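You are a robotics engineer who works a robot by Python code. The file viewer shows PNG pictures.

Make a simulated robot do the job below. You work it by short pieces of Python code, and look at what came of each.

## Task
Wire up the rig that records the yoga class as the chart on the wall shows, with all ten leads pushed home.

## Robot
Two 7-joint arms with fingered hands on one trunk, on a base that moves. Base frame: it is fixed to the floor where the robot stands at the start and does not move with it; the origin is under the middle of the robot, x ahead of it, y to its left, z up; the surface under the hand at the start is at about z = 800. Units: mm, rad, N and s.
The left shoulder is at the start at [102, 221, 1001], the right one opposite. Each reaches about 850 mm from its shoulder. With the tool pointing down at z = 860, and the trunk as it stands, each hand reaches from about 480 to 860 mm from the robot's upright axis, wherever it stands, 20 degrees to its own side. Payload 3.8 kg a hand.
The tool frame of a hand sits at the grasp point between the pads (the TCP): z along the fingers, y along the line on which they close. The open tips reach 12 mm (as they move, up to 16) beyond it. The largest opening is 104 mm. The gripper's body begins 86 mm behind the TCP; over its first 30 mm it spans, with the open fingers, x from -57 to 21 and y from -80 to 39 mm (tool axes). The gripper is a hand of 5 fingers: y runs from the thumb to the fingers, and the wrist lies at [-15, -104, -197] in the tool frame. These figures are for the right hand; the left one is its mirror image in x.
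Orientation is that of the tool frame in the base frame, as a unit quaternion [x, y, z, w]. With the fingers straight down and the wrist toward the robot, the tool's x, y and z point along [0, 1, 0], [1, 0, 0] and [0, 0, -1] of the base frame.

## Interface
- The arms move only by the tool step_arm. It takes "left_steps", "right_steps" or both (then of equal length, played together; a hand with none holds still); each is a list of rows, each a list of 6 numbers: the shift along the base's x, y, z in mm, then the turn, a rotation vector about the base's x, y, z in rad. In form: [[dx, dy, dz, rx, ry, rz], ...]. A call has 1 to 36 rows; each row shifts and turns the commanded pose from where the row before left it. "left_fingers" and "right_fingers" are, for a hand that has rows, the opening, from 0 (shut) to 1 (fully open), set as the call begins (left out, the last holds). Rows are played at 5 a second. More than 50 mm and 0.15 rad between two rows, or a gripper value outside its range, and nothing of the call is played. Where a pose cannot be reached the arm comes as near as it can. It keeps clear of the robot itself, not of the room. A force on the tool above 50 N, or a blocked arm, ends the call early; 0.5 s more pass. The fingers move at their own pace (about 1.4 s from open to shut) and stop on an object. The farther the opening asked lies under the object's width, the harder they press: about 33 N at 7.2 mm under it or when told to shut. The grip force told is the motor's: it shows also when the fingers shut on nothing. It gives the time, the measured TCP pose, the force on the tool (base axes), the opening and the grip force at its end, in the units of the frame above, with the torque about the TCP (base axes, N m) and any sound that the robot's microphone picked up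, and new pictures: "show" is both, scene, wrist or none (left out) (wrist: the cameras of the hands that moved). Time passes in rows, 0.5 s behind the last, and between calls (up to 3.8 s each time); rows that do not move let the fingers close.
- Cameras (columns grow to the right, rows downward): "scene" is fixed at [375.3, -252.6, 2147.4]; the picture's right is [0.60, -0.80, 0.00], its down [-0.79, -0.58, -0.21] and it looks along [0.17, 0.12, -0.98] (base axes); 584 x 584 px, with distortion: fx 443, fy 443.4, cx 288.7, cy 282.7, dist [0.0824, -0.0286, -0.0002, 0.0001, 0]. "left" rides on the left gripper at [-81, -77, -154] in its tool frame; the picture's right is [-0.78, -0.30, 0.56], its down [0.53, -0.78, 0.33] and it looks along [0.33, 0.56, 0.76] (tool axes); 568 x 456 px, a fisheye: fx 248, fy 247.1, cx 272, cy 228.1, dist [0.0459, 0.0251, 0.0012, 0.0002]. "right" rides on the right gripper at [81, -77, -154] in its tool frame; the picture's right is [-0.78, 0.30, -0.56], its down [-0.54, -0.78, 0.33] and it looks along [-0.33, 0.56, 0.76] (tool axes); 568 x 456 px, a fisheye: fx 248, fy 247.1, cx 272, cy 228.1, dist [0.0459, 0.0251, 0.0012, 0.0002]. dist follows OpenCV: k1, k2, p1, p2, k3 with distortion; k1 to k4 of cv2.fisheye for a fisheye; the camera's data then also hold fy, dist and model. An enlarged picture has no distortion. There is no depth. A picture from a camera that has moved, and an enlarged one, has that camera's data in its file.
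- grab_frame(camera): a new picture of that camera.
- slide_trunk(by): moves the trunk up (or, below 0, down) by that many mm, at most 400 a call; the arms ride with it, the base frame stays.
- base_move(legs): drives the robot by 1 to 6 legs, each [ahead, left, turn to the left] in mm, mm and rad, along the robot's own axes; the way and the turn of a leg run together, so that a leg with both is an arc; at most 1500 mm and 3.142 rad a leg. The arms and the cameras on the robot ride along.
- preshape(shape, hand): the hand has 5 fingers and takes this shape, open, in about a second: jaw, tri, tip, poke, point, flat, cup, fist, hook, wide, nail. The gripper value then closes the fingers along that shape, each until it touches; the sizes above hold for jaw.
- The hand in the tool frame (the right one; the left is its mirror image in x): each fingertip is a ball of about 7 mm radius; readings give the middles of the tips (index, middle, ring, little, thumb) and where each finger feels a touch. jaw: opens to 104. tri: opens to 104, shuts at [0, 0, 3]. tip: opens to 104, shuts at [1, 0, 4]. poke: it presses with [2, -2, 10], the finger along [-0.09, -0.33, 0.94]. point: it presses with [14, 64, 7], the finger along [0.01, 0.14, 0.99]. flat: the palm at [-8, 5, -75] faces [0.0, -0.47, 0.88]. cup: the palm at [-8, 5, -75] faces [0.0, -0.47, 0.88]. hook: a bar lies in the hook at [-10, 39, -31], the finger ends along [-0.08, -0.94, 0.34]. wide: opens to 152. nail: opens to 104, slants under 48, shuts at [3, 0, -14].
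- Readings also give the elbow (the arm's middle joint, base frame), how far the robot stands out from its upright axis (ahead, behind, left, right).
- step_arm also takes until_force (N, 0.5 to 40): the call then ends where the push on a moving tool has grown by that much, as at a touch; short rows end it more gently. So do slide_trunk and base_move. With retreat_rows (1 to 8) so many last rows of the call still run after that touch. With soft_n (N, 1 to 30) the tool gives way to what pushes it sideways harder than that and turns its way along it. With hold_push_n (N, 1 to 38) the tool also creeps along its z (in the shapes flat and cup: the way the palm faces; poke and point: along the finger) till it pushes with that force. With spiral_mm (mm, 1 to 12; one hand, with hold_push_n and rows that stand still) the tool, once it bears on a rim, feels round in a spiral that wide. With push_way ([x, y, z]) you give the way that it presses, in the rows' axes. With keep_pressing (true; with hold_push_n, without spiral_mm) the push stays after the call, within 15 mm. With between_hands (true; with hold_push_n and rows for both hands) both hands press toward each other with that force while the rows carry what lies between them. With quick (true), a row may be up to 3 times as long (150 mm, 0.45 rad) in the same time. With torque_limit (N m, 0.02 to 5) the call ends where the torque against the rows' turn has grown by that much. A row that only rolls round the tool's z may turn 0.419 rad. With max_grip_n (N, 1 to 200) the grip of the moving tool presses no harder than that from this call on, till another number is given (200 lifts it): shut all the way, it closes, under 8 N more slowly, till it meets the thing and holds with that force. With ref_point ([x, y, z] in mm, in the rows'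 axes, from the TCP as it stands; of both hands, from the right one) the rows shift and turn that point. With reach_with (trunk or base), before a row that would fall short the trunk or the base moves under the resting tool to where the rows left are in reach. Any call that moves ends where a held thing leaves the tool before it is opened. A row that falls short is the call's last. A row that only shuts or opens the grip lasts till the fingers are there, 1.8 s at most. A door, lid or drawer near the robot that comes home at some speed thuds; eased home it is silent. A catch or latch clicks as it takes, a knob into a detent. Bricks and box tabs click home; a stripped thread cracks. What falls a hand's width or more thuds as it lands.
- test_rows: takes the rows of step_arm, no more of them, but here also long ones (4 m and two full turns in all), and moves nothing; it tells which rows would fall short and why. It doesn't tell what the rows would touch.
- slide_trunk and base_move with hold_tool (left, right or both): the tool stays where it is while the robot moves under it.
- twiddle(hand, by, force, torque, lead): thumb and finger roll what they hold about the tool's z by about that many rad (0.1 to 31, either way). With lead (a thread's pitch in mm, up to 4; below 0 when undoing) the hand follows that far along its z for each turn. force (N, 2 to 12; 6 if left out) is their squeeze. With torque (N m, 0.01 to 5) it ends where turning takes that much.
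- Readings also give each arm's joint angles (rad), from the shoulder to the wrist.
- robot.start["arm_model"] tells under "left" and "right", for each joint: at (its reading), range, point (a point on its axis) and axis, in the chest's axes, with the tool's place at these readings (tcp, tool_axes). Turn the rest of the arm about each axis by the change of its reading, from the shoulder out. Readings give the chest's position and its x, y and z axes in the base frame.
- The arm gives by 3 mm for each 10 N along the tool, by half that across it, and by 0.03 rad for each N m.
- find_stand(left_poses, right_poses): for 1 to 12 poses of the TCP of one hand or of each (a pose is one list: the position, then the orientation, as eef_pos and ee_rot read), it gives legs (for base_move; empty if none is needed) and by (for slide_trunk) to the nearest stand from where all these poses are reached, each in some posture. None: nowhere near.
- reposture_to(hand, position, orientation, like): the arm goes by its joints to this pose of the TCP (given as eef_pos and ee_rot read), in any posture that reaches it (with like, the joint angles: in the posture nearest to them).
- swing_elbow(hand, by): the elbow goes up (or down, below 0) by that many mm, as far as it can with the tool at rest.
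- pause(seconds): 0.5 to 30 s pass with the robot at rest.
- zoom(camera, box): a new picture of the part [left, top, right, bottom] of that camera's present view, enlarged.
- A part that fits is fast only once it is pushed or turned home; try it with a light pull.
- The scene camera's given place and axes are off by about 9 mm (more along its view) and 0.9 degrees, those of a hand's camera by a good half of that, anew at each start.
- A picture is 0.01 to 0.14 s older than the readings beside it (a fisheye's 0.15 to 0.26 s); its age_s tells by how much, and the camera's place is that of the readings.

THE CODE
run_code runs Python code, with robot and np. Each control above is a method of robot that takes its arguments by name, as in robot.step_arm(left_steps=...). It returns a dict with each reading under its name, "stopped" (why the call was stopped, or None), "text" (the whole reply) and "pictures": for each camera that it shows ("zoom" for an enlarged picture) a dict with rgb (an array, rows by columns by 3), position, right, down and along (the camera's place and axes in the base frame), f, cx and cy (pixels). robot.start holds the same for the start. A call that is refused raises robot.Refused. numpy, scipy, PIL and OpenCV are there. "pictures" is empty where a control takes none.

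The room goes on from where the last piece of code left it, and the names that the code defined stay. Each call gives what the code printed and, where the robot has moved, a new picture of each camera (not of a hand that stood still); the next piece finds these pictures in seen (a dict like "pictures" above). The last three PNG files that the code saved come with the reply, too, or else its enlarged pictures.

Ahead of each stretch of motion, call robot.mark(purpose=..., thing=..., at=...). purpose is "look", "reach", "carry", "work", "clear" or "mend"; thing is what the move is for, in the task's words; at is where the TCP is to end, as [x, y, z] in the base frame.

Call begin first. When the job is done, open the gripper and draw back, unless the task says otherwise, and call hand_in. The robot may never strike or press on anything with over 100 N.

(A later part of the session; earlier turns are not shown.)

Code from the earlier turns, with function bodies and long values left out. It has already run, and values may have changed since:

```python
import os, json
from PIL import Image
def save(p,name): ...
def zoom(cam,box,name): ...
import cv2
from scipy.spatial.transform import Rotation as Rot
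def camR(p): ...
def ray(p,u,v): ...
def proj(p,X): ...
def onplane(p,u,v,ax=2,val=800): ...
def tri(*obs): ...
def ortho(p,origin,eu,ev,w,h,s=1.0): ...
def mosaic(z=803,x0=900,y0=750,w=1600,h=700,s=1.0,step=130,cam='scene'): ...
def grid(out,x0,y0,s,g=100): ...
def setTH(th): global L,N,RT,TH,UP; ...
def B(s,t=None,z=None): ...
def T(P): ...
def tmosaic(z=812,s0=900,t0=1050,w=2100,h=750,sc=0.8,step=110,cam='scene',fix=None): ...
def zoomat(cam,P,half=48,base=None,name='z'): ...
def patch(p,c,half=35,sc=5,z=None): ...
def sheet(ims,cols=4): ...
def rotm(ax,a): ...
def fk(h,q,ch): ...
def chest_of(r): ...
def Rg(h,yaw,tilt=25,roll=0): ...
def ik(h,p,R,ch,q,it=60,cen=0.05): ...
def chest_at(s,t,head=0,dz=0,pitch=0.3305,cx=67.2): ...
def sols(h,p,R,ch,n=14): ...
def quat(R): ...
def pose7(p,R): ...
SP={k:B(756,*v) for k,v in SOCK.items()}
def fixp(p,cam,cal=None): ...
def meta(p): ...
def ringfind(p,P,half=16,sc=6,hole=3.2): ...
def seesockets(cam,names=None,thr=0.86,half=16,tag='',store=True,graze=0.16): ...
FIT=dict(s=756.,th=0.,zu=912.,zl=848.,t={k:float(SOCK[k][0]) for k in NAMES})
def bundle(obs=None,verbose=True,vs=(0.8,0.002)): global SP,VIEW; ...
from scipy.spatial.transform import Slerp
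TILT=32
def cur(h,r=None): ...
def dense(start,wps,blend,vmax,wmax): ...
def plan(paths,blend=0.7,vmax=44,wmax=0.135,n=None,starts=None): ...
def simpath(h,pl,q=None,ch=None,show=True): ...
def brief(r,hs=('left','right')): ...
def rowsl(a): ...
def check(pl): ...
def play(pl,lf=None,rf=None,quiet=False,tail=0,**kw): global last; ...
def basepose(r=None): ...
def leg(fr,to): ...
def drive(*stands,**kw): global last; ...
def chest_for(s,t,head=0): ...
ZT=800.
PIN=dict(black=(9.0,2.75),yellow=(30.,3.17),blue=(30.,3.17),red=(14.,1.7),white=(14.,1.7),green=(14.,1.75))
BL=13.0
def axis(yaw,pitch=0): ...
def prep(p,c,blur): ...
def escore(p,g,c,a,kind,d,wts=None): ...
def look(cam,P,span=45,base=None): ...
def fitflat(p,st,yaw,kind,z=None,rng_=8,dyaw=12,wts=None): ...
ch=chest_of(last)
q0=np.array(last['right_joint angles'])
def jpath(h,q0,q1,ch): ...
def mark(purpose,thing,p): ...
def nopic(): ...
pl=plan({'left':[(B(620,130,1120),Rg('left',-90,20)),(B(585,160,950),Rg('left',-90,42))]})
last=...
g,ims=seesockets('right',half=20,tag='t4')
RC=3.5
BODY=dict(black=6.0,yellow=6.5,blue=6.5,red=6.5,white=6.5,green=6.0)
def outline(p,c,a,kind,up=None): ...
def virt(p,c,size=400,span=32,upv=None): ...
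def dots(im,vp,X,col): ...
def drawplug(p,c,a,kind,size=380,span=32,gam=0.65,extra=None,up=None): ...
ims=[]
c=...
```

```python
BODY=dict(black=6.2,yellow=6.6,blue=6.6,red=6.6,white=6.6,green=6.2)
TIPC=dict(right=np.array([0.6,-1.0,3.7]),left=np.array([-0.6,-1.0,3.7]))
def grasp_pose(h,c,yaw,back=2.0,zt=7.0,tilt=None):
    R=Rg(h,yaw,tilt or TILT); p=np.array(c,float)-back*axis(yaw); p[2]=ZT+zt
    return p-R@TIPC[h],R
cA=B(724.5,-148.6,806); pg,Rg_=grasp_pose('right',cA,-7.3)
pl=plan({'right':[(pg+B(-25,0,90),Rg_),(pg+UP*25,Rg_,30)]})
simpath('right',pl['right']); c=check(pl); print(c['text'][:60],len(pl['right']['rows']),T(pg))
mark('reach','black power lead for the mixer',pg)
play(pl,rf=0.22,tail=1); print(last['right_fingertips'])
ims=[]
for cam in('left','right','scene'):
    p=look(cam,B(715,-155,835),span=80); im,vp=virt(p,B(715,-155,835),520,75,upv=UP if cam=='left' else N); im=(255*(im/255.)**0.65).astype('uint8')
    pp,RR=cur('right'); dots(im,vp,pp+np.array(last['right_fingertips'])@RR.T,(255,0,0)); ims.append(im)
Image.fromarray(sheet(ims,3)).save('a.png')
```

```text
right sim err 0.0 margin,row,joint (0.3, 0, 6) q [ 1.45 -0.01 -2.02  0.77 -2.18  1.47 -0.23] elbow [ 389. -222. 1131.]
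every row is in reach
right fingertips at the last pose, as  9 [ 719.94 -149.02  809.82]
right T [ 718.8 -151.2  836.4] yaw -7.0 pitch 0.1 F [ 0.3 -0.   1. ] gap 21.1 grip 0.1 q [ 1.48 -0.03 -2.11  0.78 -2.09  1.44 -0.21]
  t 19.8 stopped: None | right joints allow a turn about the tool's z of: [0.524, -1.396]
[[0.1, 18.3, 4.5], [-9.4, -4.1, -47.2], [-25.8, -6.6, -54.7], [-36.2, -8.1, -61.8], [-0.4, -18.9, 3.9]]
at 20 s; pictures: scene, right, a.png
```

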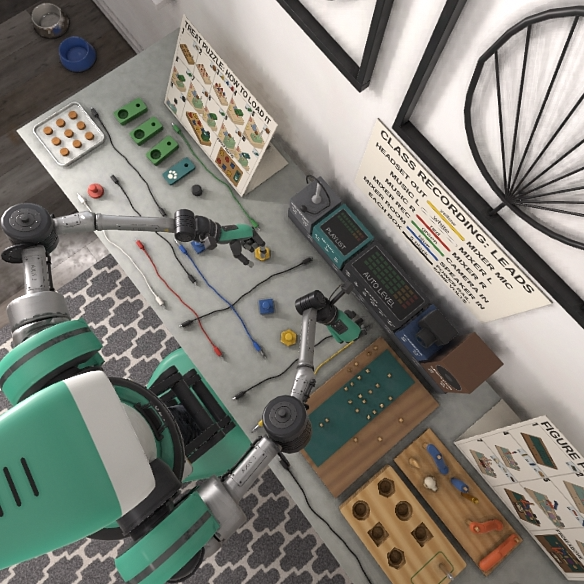

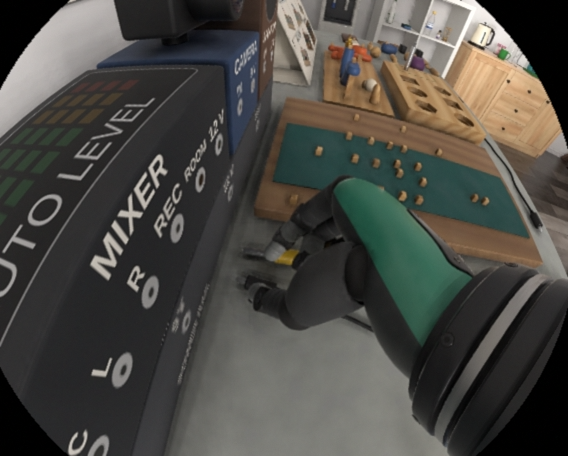

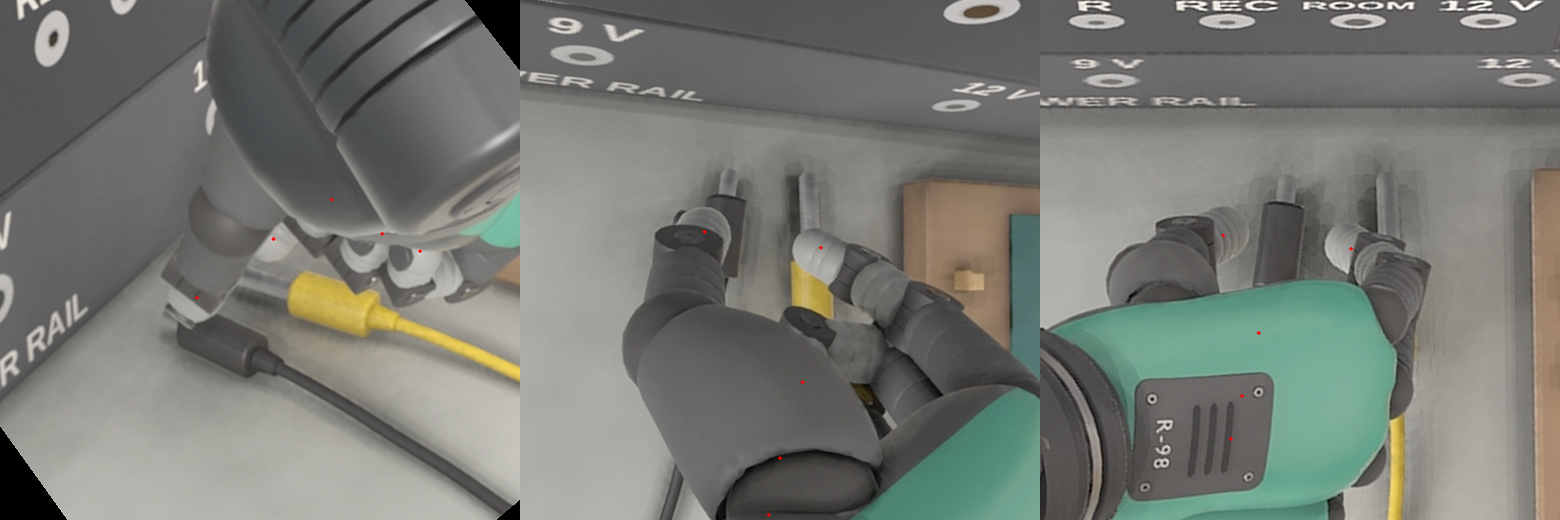

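```python
g,ims=seesockets('right',half=16,tag='t5',graze=0.2); print(g)
TIPC=dict(right=np.array([0.0,-0.5,4.0]),left=np.array([-0.5,-0.8,4.0]))
pg,Rg_=grasp_pose('right',cA,-7.3)
pl=plan({'right':[(pg+UP*12,Rg_,5),(pg-UP*4,Rg_,3)]},blend=0.3)
play(pl,until_force=2.5); print(T(pg),last['right_fingertips'],last['right_torque'])
def views(h,c=None,cams=('left','right','scene'),span=60,size=520,tips=True):
    pp,RR=cur(h); c=pp if c is None else c; ims=[]
    for cam in cams:
        p=look(cam,c,span=span)
        if p is None: continue
        im,vp=virt(p,c,size,span,upv=UP if cam not in(h,'scene') else N); im=(255*(im/255.)**0.65).astype('uint8')
        if tips: dots(im,vp,pp+np.array(last[h+'_fingertips'])[[0,4]]@RR.T,(255,0,0))
        ims.append(im)
    Image.fromarray(sheet(ims,3)).save('a.png')
views('right')
```

```text
{'XL': (1.0, -4.2), 'XR': (-0.5, -4.0), 'REC': (-2.0, -4.2), 'ROOM': (-3.5, -4.3), 'X12': (-4.8, -4.2), 'P12': (-4.8, -6.2)}
right T [ 722.3 -145.2  815.8] yaw -7.4 pitch 0.0 F [-0.5  0.3  0.2] gap 21.9 grip 0.1 q [ 1.35 -0.08 -1.93  0.61 -2.28  1.44 -0.28]
  t 22.1 stopped: stopped in row 9 (right hand): the force on the tool changed by as much as was asked; the commanded pose now lies on the row's line, as far along as the tool got | right joints allow a turn about the tool's z of: [0.175, -1.396] | stopped in row 9 (right hand): the force on the tool changed by as much as was asked; the commanded pose now lies on the row's line, as far along as the tool got
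[ 720.35 -148.57  810.39] [[0.1, 18.3, 4.5], [-9.4, -4.1, -47.2], [-25.8, -6.6, -54.7], [-36.2, -8.1, -61.8], [-0.4, -18.9, 3.9]] [0.01, 0.0, -0.05]
at 22 s; pictures: scene, right, left, a.png
```

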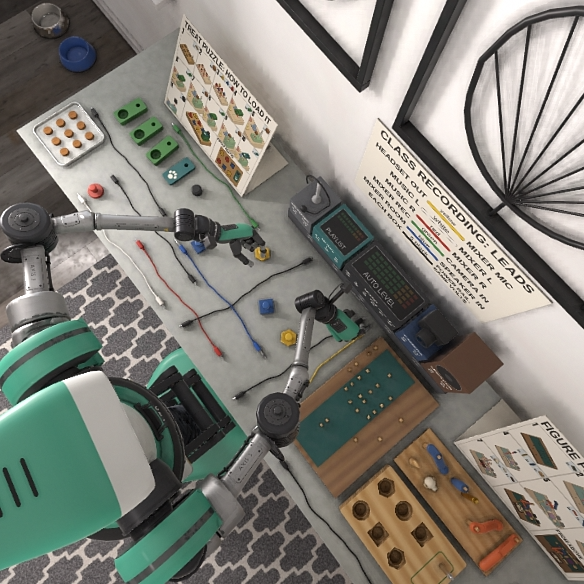

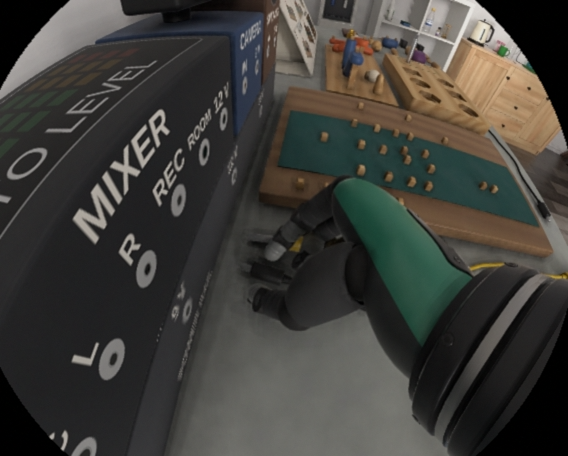

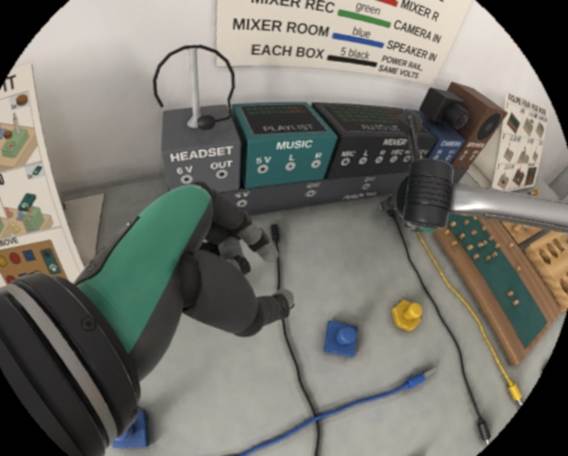

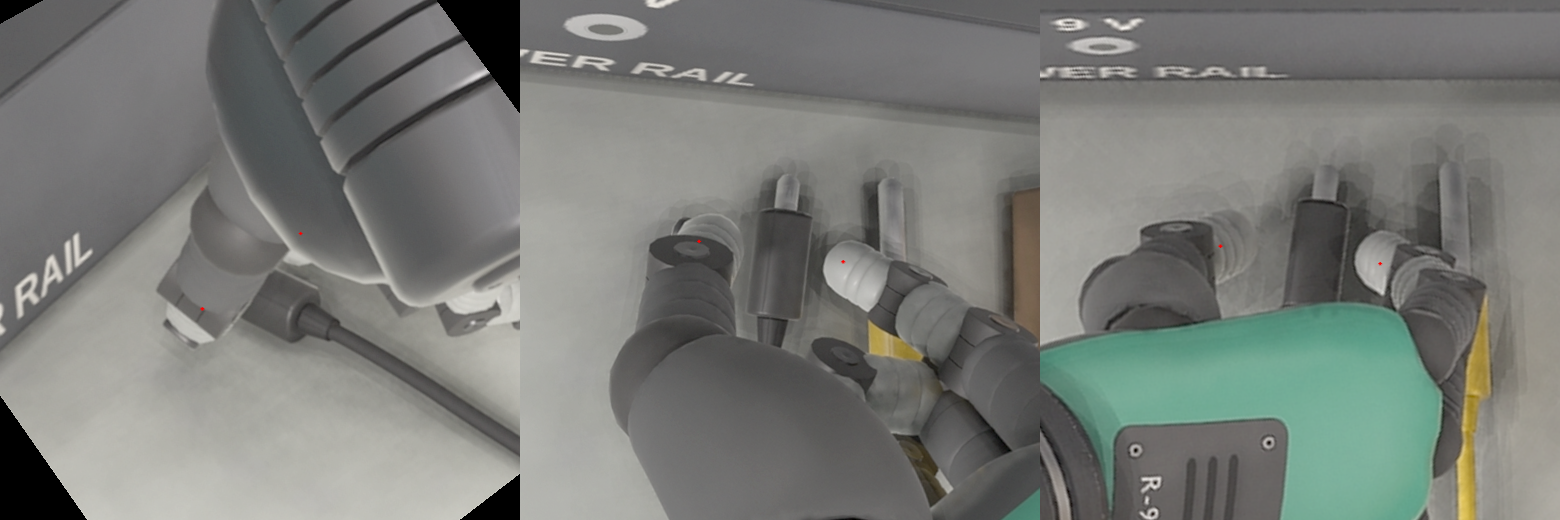

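```python
print(last['text'])
pp,RR=cur('right'); c=B(690,-170,815); ims=[]; VP={}
for cam in('left','right','scene'):
    p=look(cam,c,span=55); im,vp=virt(p,c,700,55,upv=UP if cam=='left' else N); im=(255*(im/255.)**0.55).astype('uint8'); VP[cam]=vp
    dots(im,vp,pp+np.array(last['right_fingertips'])@RR.T,(255,0,0)); ims.append(im)
Image.fromarray(sheet(ims,3)).save('a.png')
```

```text
time: 22.1
left_eef_pos: [604.5, 5.7, 954.9]
left_ee_rot: [0.741, 0.569, -0.283, 0.218]
left_force: [-1.2, -0.5, 1.0]
left_torque: [0.01, 0.0, -0.02]
left_finger_gap: 25.6
left_finger_force: 0.1
left_shape: tip
left_fingertips: [[-1.1, 18.4, 4.5], [9.1, -3.8, -46.8], [25.1, -7.1, -54.6], [35.9, -8.0, -61.9], [-0.2, -21.4, 3.0]]
left_joint angles: [1.271, 1.3, -1.485, 1.899, -1.545, 0.414, -2.428]
left_elbow: [314.9, 395.6, 1167.3]
right_eef_pos: [660.8, -325.7, 815.8]
right_ee_rot: [0.943, -0.186, 0.271, 0.052]
right_force: [-0.4, 0.4, 0.2]
right_torque: [0.01, 0.0, -0.05]
right_finger_gap: 21.9
right_finger_force: 0.1
right_shape: tip
right_fingertips: [[0.1, 18.3, 4.5], [-9.4, -4.1, -47.2], [-25.8, -6.6, -54.7], [-36.2, -8.1, -61.8], [-0.4, -18.9, 3.9]]
right_joint angles: [1.346, -0.077, -1.934, 0.609, -2.279, 1.438, -0.281]
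right_elbow: [312.1, -290.0, 1109.8]
right joints allow a turn about the tool's z of: [0.175, -1.396]
trunk travel left (down, up): [-281.0, 175.0]
robot x, y, heading: [60.5, -48.6, -0.259]
stands out: [668.0, 381.0, 561.0, 351.0]
chest position: [54.8, -47.1, 1214.3]
chest axes: [[0.9638, -0.2536, -0.0829], [0.2544, 0.9671, -0.0001], [0.0802, -0.0211, 0.9966]]
stopped in row 9 (right hand): the force on the tool changed by as much as was asked; the commanded pose now lies on the row's line, as far along as the tool got
at 22 s; pictures: none, as the robot has not moved
```

View /workdir/runs/start0/a.png

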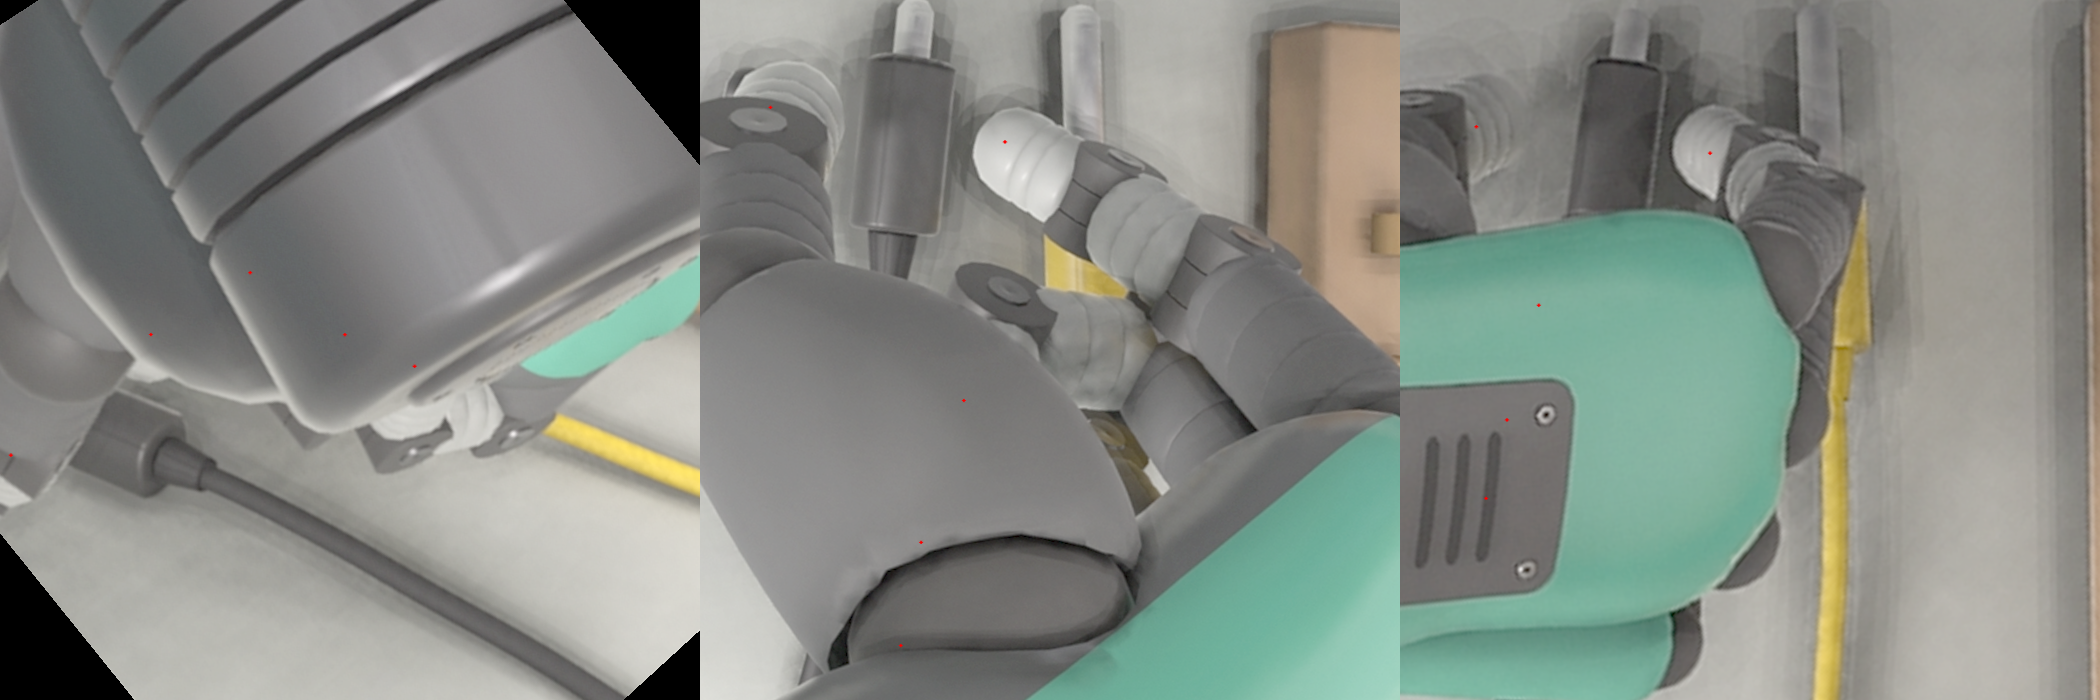

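```python
import itertools
_cnt=itertools.count()
def show(im): 
    for f in os.listdir('.'):
        if f.startswith('v_') and f.endswith('.png'): os.remove(f)
    Image.fromarray(im).save('v_%d.png'%next(_cnt))
def nopic(): show(np.zeros((4,4,3),'uint8'))
def views(h,c=None,cams=('left','right','scene'),span=60,size=520,tips=True):
    pp,RR=cur(h); c=pp if c is None else c; ims=[]
    for cam in cams:
        p=look(cam,c,span=span)
        if p is None: continue
        im,vp=virt(p,c,size,span,upv=UP if cam not in(h,'scene') else N); im=(255*(im/255.)**0.65).astype('uint8')
        if tips: dots(im,vp,pp+np.array(last[h+'_fingertips'])[[0,4]]@RR.T,(255,0,0))
        ims.append(im)
    show(sheet(ims,3))
def row(d,w=(0,0,0)): return [float(x) for x in d]+[float(x) for x in w]
last=robot.step_arm(right_steps=[row(B(-1.5,-0.5,-1.5))]+[row(B(0,0,-2))]*4,until_force=4); brief(last,['right']); print(last['right_torque'])
views('right',span=45)
```

```text
right T [ 720.8 -146.1  817.7] yaw -7.4 pitch 0.0 F [0.1 0.  0.1] gap 23.0 grip 0.1 q [ 1.33 -0.05 -1.87  0.65 -2.34  1.46 -0.28]
  t 23.6 stopped: stopped in row 5 (right hand): the force on the tool changed by as much as was asked; the commanded pose now lies on the row's line, as far along as the tool got | right joints allow a turn about the tool's z of: [0.349, -1.396] | stopped in row 5 (right hand): the force on the tool changed by as much as was asked; the commanded pose now lies on the row's line, as far along as the tool got
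[-0.01, 0.03, 0.0]
at 24 s; pictures: scene, left, v_0.png
```

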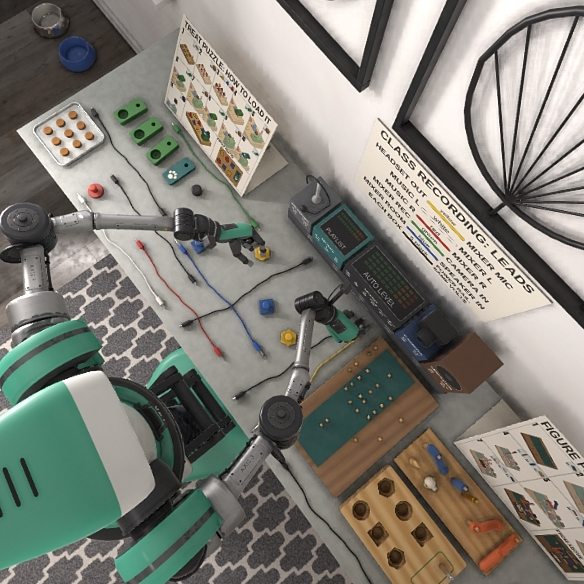

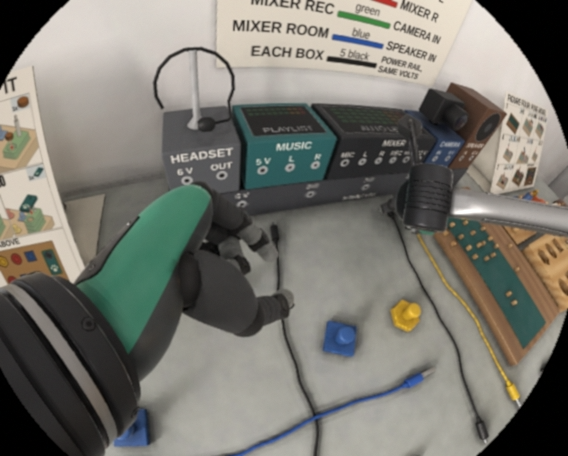

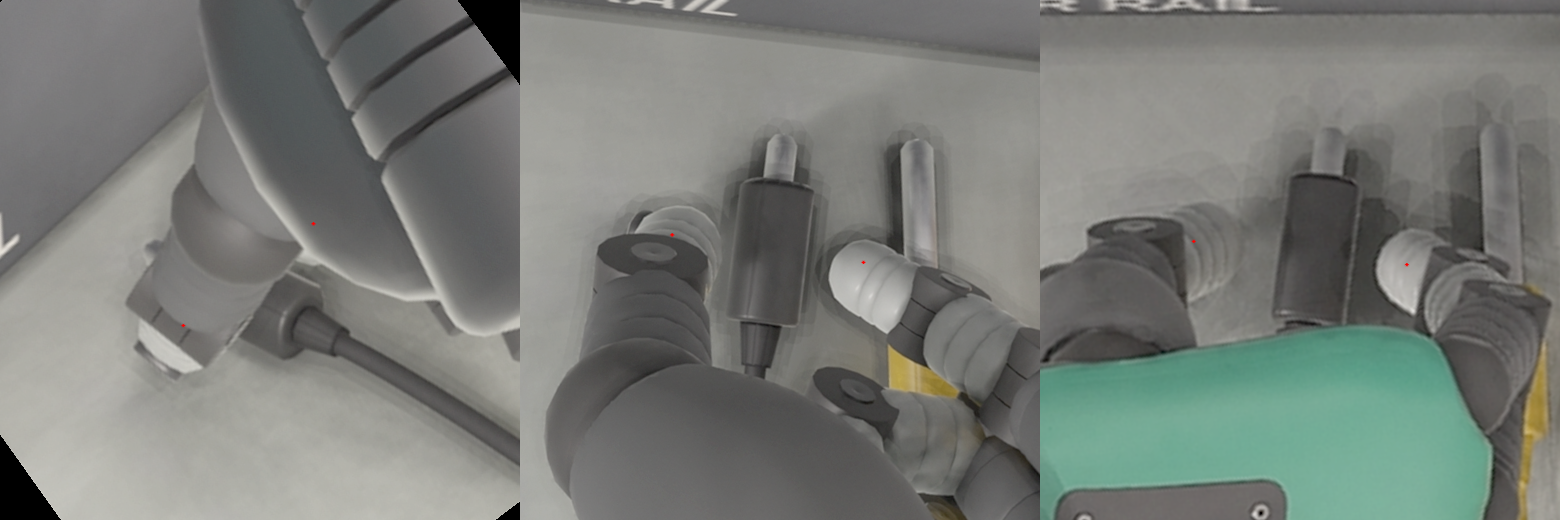

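```python
print(last['text'])
for h in('left','right'):
    p,R,P,A=fk(h,last[h+'_joint angles'],chest_of(last)); print(h,T(p),T(last[h+'_eef_pos']))
for cam in('left','right'):
    b=robot.grab_frame(camera=cam); print(cam,T(b['pictures'][cam]['position']),[k for k in b.keys()])
    pp,RR=cur(cam); print(T(pp+RR@np.array([81 if cam=='right' else -81,-77,-154])))
nopic()
```

```text
time: 23.6
left_eef_pos: [604.2, 6.7, 958.9]
left_ee_rot: [0.74, 0.569, -0.284, 0.218]
left_force: [0.1, 0.9, 0.0]
left_torque: [0.0, 0.0, 0.0]
left_finger_gap: 25.6
left_finger_force: 0.0
left_shape: tip
left_fingertips: [[-1.1, 18.4, 4.5], [9.1, -3.8, -46.8], [25.1, -7.1, -54.6], [35.9, -8.0, -61.9], [-0.2, -21.4, 3.0]]
left_joint angles: [1.278, 1.306, -1.482, 1.906, -1.541, 0.424, -2.424]
left_elbow: [314.1, 395.7, 1167.7]
right_eef_pos: [659.2, -326.2, 817.7]
right_ee_rot: [0.943, -0.186, 0.271, 0.052]
right_force: [0.1, 0.0, 0.1]
right_torque: [-0.01, 0.03, 0.0]
right_finger_gap: 23.0
right_finger_force: 0.1
right_shape: tip
right_fingertips: [[0.1, 18.3, 4.5], [-9.4, -4.1, -47.2], [-25.8, -6.6, -54.7], [-36.2, -8.1, -61.8], [-0.4, -18.9, 3.9]]
right_joint angles: [1.332, -0.051, -1.873, 0.648, -2.342, 1.463, -0.281]
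right_elbow: [312.5, -300.3, 1106.4]
right joints allow a turn about the tool's z of: [0.349, -1.396]
trunk travel left (down, up): [-281.0, 175.0]
robot x, y, heading: [60.5, -48.6, -0.259]
stands out: [665.0, 381.0, 562.0, 351.0]
chest position: [54.7, -47.0, 1214.2]
chest axes: [[0.9638, -0.2536, -0.0829], [0.2544, 0.9671, -0.0001], [0.0802, -0.021, 0.9966]]
stopped in row 5 (right hand): the force on the tool changed by as much as was asked; the commanded pose now lies on the row's line, as far along as the tool got
left [584.73 161.73 953.71] [582.25 161.53 958.9 ]
right [ 721.52 -146.07  811.24] [ 720.83 -146.11  817.7 ]
left [ 506.55  203.09 1127.8 ] ['stopped', 'text', 'taken', 'pictures']
[ 505.36  204.32 1127.61]
right [716.36 -68.87 989.5 ] ['stopped', 'text', 'taken', 'pictures']
[717.78 -68.54 991.42]
at 24 s; pictures: none, as the robot has not moved
```

```python
MOUNT={}
for h in('left','right'):
    p=robot.start['pictures'][h]; pp,RR=cur(h,robot.start); MOUNT[h]=(RR.T@(p['position']-pp),RR.T@camR(p)); print(h,MOUNT[h][0],MOUNT[h][1].T)
Mx=np.diag([-1,1,1.])
mp=(MOUNT['right'][0]+Mx@MOUNT['left'][0])/2; mr=(MOUNT['right'][1]+Mx@MOUNT['left'][1]@Mx)/2; u,_,vt=np.linalg.svd(mr); mr=u@vt
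MOUNT={'right':(mp,mr),'left':(Mx@mp,Mx@mr@Mx)}; print(mp,mr.T)
def toolpose(p,h):
    R=camR(p)@MOUNT[h][1].T; return np.array(p['position'])-R@MOUNT[h][0],R
def live(h): return toolpose(robot.grab_frame(camera=h)['pictures'][h],h)
def plan(paths,blend=0.7,vmax=44,wmax=0.135,n=None,starts=None):
    D={h:dense(starts[h] if starts else live(h),w,blend,vmax,wmax) for h,w in paths.items() if w}
    n=max(n or 1,int(np.ceil(max(d[2] for d in D.values())))); out={}
    for h,(PP,Q,_) in D.items():
        f=np.linspace(0,len(PP)-1,n+1); P=np.stack([np.interp(f,np.arange(len(PP)),PP[:,k]) for k in range(3)],1)
        R=Slerp(np.arange(len(Q)),Rot.from_quat(Q))(f)
        out[h]=dict(rows=np.c_[np.diff(P,axis=0),(R[1:]*R[:-1].inv()).as_rotvec()],P=P,R=R.as_matrix())
    return out
print('live',T(live('right')[0]))
pg2=B(720.4,-147.0,811.0)
pl=plan({'right':[(pg2,Rg_,3)]},blend=0.0); play(pl,tail=2); print('live',T(live('right')[0]))
last=robot.step_arm(right_steps=[row([0,0,0])],right_fingers=0); brief(last,['right']); print(last['right_fingertips'],last['right_torque']); print('live',T(live('right')[0]))
views('right',span=45)
```

```text
left [ -82.11  -77.08 -153.5 ] [[-0.78 -0.3   0.56]
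 [ 0.53 -0.78  0.33]
 [ 0.33  0.55  0.76]]
right [  83.3  -76.9 -155.2] [[-0.78  0.3  -0.56]
 [-0.54 -0.78  0.33]
 [-0.33  0.56  0.76]]
[  82.7   -76.99 -154.35] [[-0.78  0.3  -0.56]
 [-0.54 -0.78  0.33]
 [-0.33  0.55  0.76]]
live [ 717.75 -146.98  814.89]
right T [ 721.9 -147.1  812.5] yaw -7.1 pitch -0.1 F [ 1.1  0.2 -0.2] gap 23.0 grip 0.1 q [ 1.3  -0.07 -1.81  0.6  -2.4   1.45 -0.31]
  t 24.5 stopped: None | left_mean force: [0.38, 0.15, -0.47] | right_mean force: [-0.14, -0.21, 0.33] | right joints allow a turn about the tool's z of: [0.175, -1.396]
live [ 720.27 -147.66  812.78]
right T [ 722.6 -146.   813.9] yaw -7.1 pitch -0.1 F [-0.4  0.4  2.6] gap 5.7 grip 33.5 q [ 1.3  -0.07 -1.82  0.6  -2.4   1.45 -0.31]
  t 26.1 stopped: None | left_mean force: [-0.1, -0.05, 0.14] | right_mean force: [0.08, 0.22, 0.68] | right_touch: [[1.0, 5.5, 4.2], -, -, -, [-0.9, -5.5, 5.1]] | right joints allow a turn about the tool's z of: [0.175, -1.396]
[[0.9, 10.5, 4.3], [-9.3, -4.0, -52.9], [-25.2, -6.6, -61.2], [-35.4, -7.7, -66.5], [0.0, -10.1, 1.8]] [0.02, 0.0, -0.01]
live [ 719.56 -146.6   812.62]
at 26 s; pictures: scene, right, v_2.png
```

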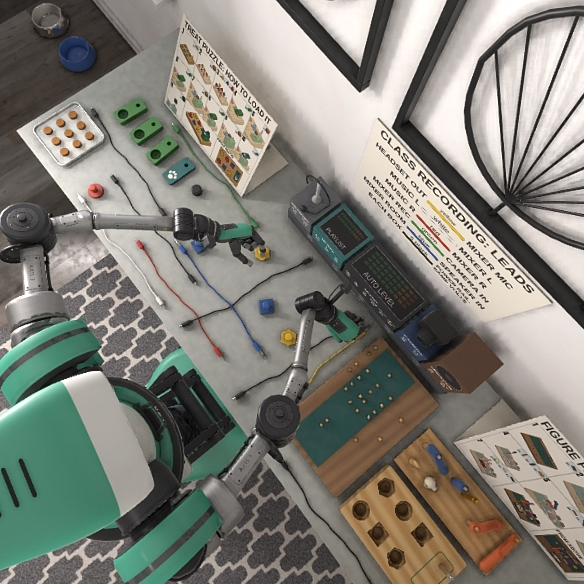

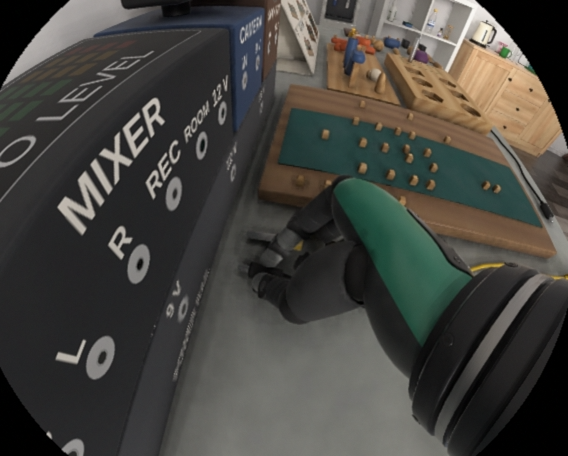

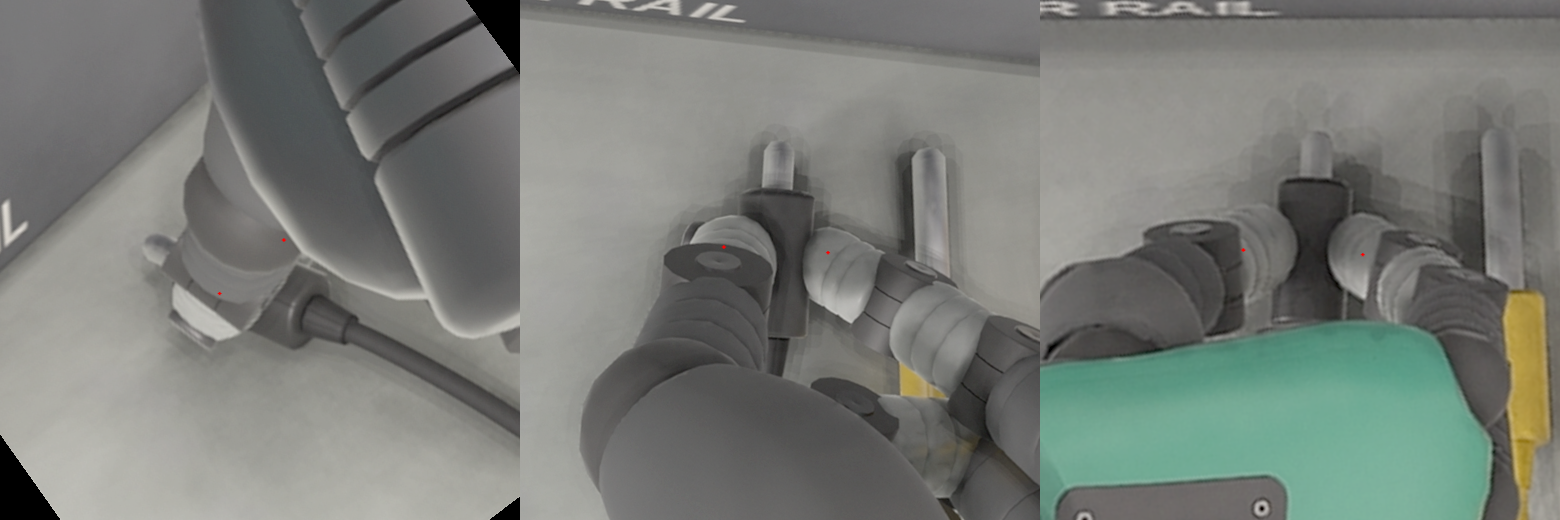

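```python
MOUNT={'right':(np.array([81.,-77,-154]),mr),'left':(np.array([-81.,-77,-154]),Mx@mr@Mx)}
c=B(705,-262,815); ims=[]; VP={}
for cam in('right','scene'):
    p=look(cam,c,span=70); im,vp=virt(p,c,700,70,upv=N); im=(255*(im/255.)**0.7).astype('uint8'); VP[cam]=vp; ims.append(im)
show(sheet(ims,2))
```

```text
at 26 s; pictures: v_3.png
```

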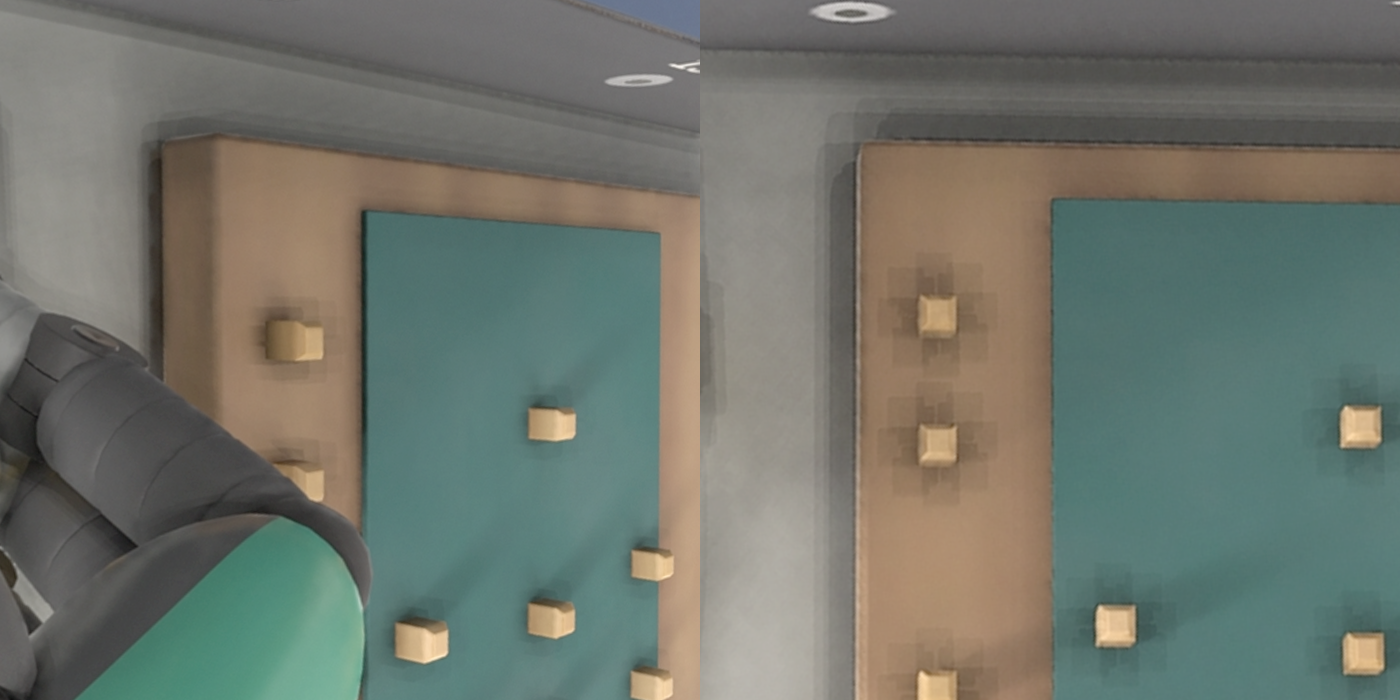

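```python
for a,b in [((218,134),(162,143)),((313,344),(237,316)),((567,426),(661,426)),((437,644),(416,625))]:
    X,e=tri((VP['right'],*a),(VP['scene'],*b)); print(T(X),e)
# plug in the hand, from the own camera (it still lies on the table)
p=look('right',cA); c,y,sc,im1=fitflat(p,T(cA)[:2],-7,'black',rng_=4,dyaw=8,wts=[0.5,1.5,1.5,1,0.3,1.5]); print(T(c),y,sc)
p2=look('scene',cA); c2,y2,sc,im2=fitflat(p2,T(cA)[:2],-7,'black',rng_=4,dyaw=8,wts=[0.5,1.5,1.5,1,0.3,1.5]); print(T(c2),y2,sc)
pp,RR=toolpose(p['raw'],'right'); HOLD={'right':dict(c=RR.T@(c-pp),a=RR.T@axis(y),kind='black')}; print(HOLD)
show(sheet([im1,im2],2))
```

```text
[ 744.97 -223.86  818.  ] [1.0, 1.0]
[ 707.98 -238.22  827.41] [1.0, 1.0]
[ 687.05 -322.5   828.52] [0.9, 0.9]
[ 646.53 -273.45  828.72] [0.8, 0.8]
[ 721.88 -147.55  806.2 ] -4.436658580669142 28.66673419466242
[ 724.68 -147.51  806.2 ] -4.3039083581051525 21.974289935175328
{'right': {'c': array([-3.05,  0.65,  7.08]), 'a': array([ 0.85, -0.05,  0.53]), 'kind': 'black'}}
at 26 s; pictures: v_4.png
```

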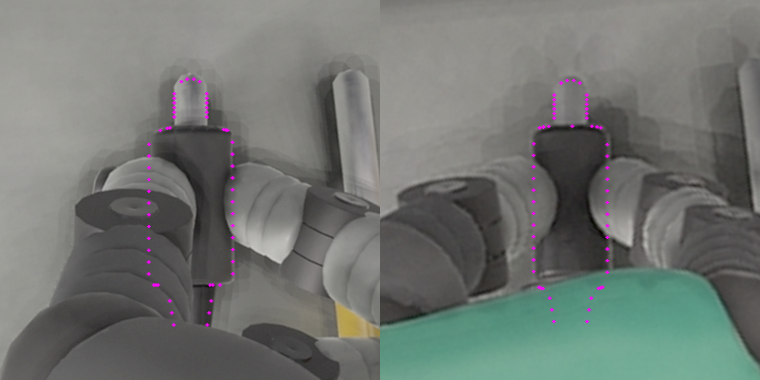

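```python
def NRM(): 
    n=N-FIT['th']*L; return n/np.linalg.norm(n)
def minrot(a,b):
    v=np.cross(a,b); s=np.linalg.norm(v); return rotm(v/s,np.arctan2(s,a@b)) if s>1e-9 else np.eye(3)
def insert_pose(h,sock,gap,roll=0):
    H=HOLD[h]; n=NRM(); R=Rg(h,0,TILT,roll); R=minrot(R@H['a'],n)@R
    c=SP[sock]-n*(gap+BL+PIN[H['kind']][0]); return c-R@H['c'],R
pi,Ri=insert_pose('right','P12',8); p0,R0=live('right')
pl=plan({'right':[(p0+B(-3,-8,36),R0,16),(pi+B(-6,0,8),Ri,24),(pi,Ri,6)]})
simpath('right',pl['right']); c=check(pl); print(c['text'][:30],len(pl['right']['rows']),T(pi))
mark('carry','black lead to the power rail 12 V',pi)
play(pl,tail=2); print(last['right_fingertips'],'live',T(live('right')[0]))
views('right',c=SP['P12']-N*15,span=40)
```

```text
right sim err 0.0 margin,row,joint (0.36, 1, 2) q [ 1.47  0.22 -1.98  0.96 -2.28  1.38 -0.3 ] elbow [ 389. -289. 1144.]
every row is in reach
right fi 10 [ 737.73 -220.1   841.92]
right T [ 719.9 -150.2  834.6] yaw -7.1 pitch -0.1 F [-0.2 -0.7  0.4] gap 0.0 grip 29.6 q [ 1.35  0.01 -1.81  0.75 -2.39  1.51 -0.29]
  t 27.4 stopped: stopped in row 5 (right hand): the held thing left the tool; the commanded pose is now the measured one | right joints allow a turn about the tool's z of: [0.524, -1.396] | stopped in row 5 (right hand): the held thing left the tool; the commanded pose is now the measured one
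[[3.0, 3.6, 4.1], [-8.5, -3.4, -48.9], [-25.0, -6.5, -56.0], [-36.3, -8.6, -63.4], [0.7, -3.9, 2.9]] live [ 720.55 -151.01  835.54]
at 27 s; pictures: scene, right, left, v_5.png
```

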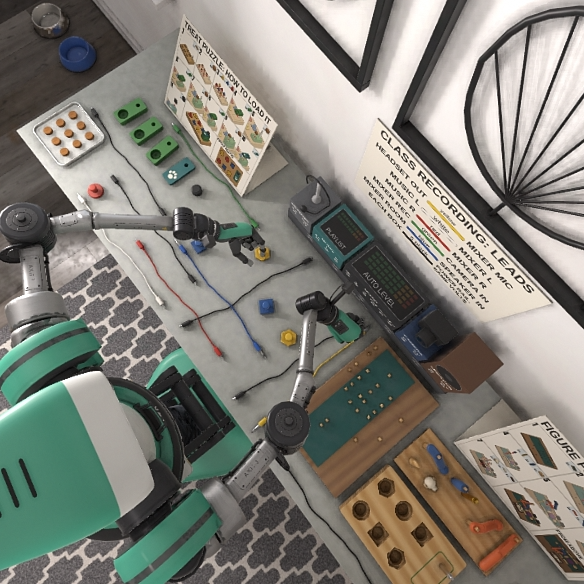

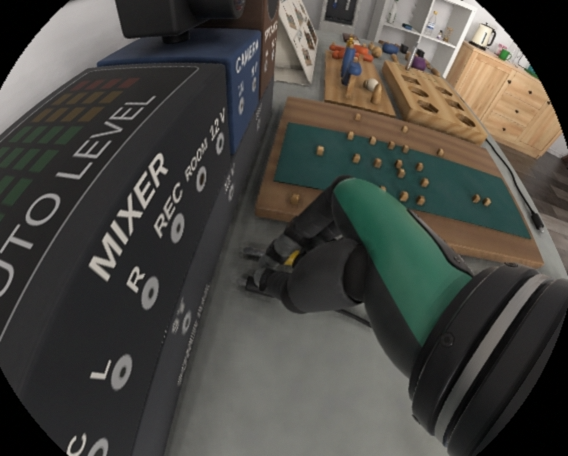

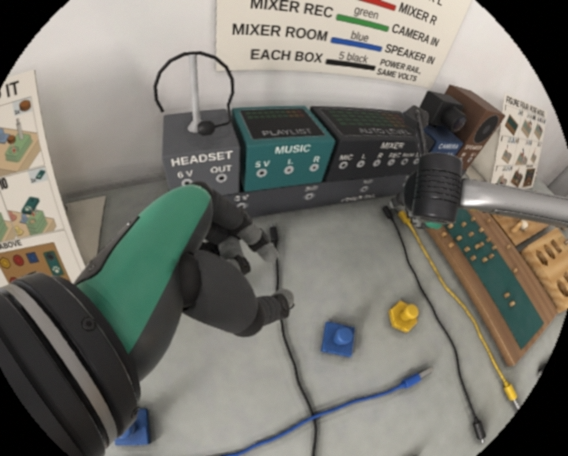

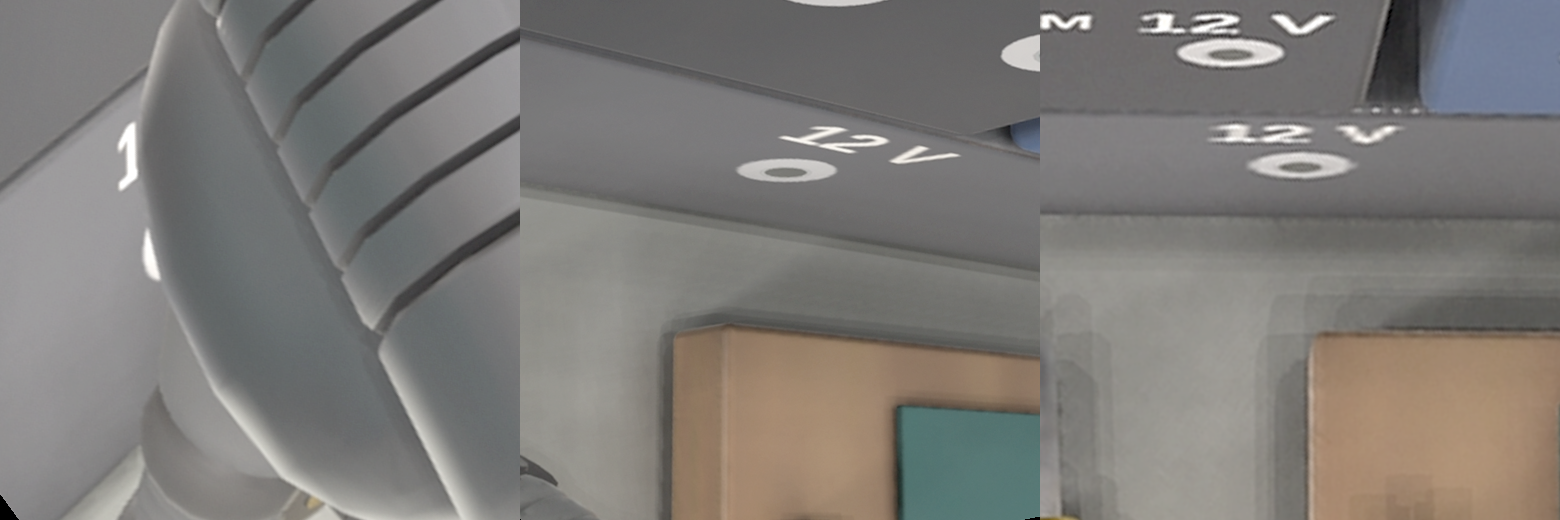

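```python
p2=look('scene',cA); c2,y2,sc,im2=fitflat(p2,T(cA)[:2],-5,'black',rng_=8,dyaw=16); print(T(c2),y2,sc)
p=look('left',cA); c,y,sc,im1=fitflat(p,T(cA)[:2],-5,'black',rng_=8,dyaw=16); print(T(c),y,sc)
c=B(712,-160,815); ims=[im2,im1]
for cam in('left','right','scene'):
    p=look(cam,c,span=50); im,vp=virt(p,c,520,50,upv=UP if cam=='left' else N); ims.append((255*(im/255.)**0.6).astype('uint8'))
show(sheet(ims[2:]+ims[:2],3))
```

```text
[ 723.97 -148.47  806.2 ] -23.761263163840425 18.03645896911621
[ 724.95 -146.95  806.2 ] -2.6356135493221444 29.47132682800293
at 27 s; pictures: v_6.png
```

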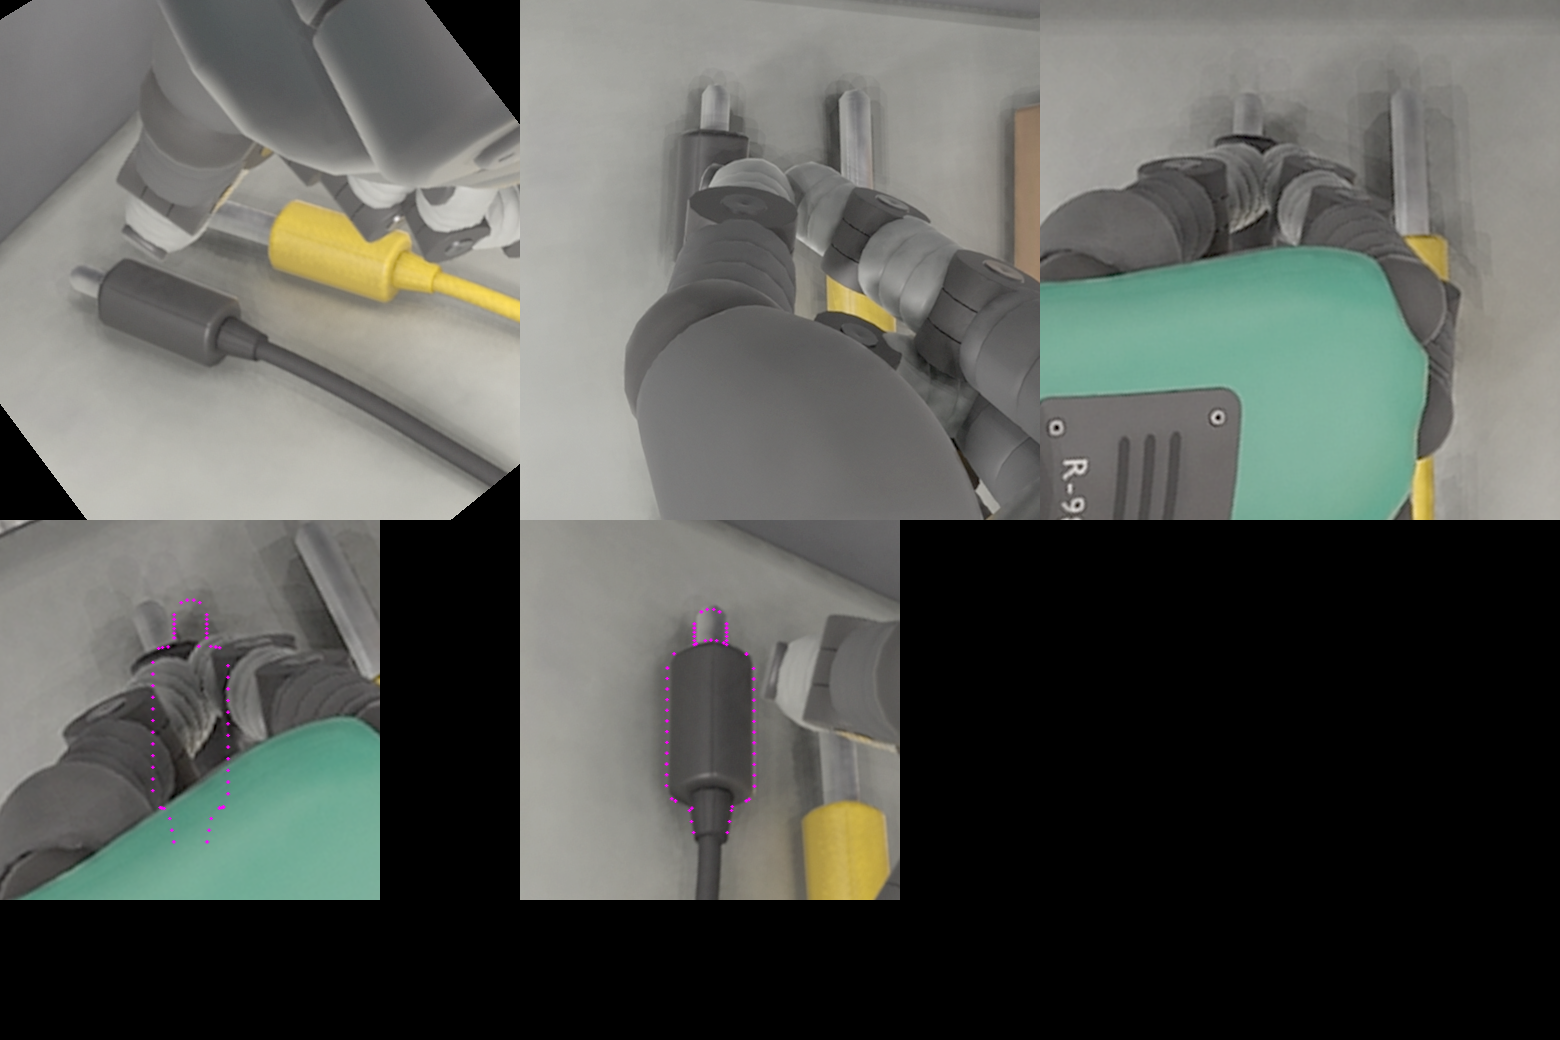

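```python
cA=B(724.8,-147.3,806.2); pg,Rg_=grasp_pose('right',cA+L*1.0,-3,back=-0.5)
mark('mend','black power lead for the mixer',pg)
p0,R0=live('right')
pl=plan({'right':[(np.r_[pg[:2],829],Rg_,2.5),(pg+UP*4,Rg_,6)]},blend=0.4); play(pl,rf=0.21)
Z6=[[0.]*6]
last=robot.step_arm(right_steps=Z6*5,hold_push_n=3,push_way=[0,0,-1]); brief(last,['right']); print(last['right_fingertips'],last['right_torque'],'live',T(live('right')[0]),T(pg))
views('right',span=40)
```

```text
right T [ 724.2 -146.2  813.8] yaw -2.7 pitch -0.2 F [0.2 0.1 0.2] gap 19.0 grip 0.0 q [ 1.32  0.   -1.83  0.72 -2.42  1.43 -0.32]
  t 29.4 stopped: None | right joints allow a turn about the tool's z of: [0.349, -1.222]
right T [ 723.9 -145.8  813.5] yaw -2.8 pitch -0.1 F [-0.3 -0.4  2.2] gap 22.3 grip 0.0 q [ 1.31 -0.01 -1.84  0.7  -2.42  1.43 -0.32]
  t 31.0 stopped: None | left_mean force: [0.17, 0.19, 0.06] | right_mean force: [-0.43, 0.11, 2.18] | right_touch: [[-5.3, 18.3, 11.2], -, -, -, -] | right joints allow a turn about the tool's z of: [0.349, -1.222]
[[-0.1, 17.1, 3.9], [-8.4, -2.7, -47.1], [-25.5, -7.5, -54.8], [-36.3, -7.5, -61.4], [0.0, -19.4, 1.8]] [-0.04, 0.0, -0.04] live [ 723.64 -147.02  811.66] [ 723.16 -146.71  810.39]
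at 31 s; pictures: scene, right, v_7.png
```

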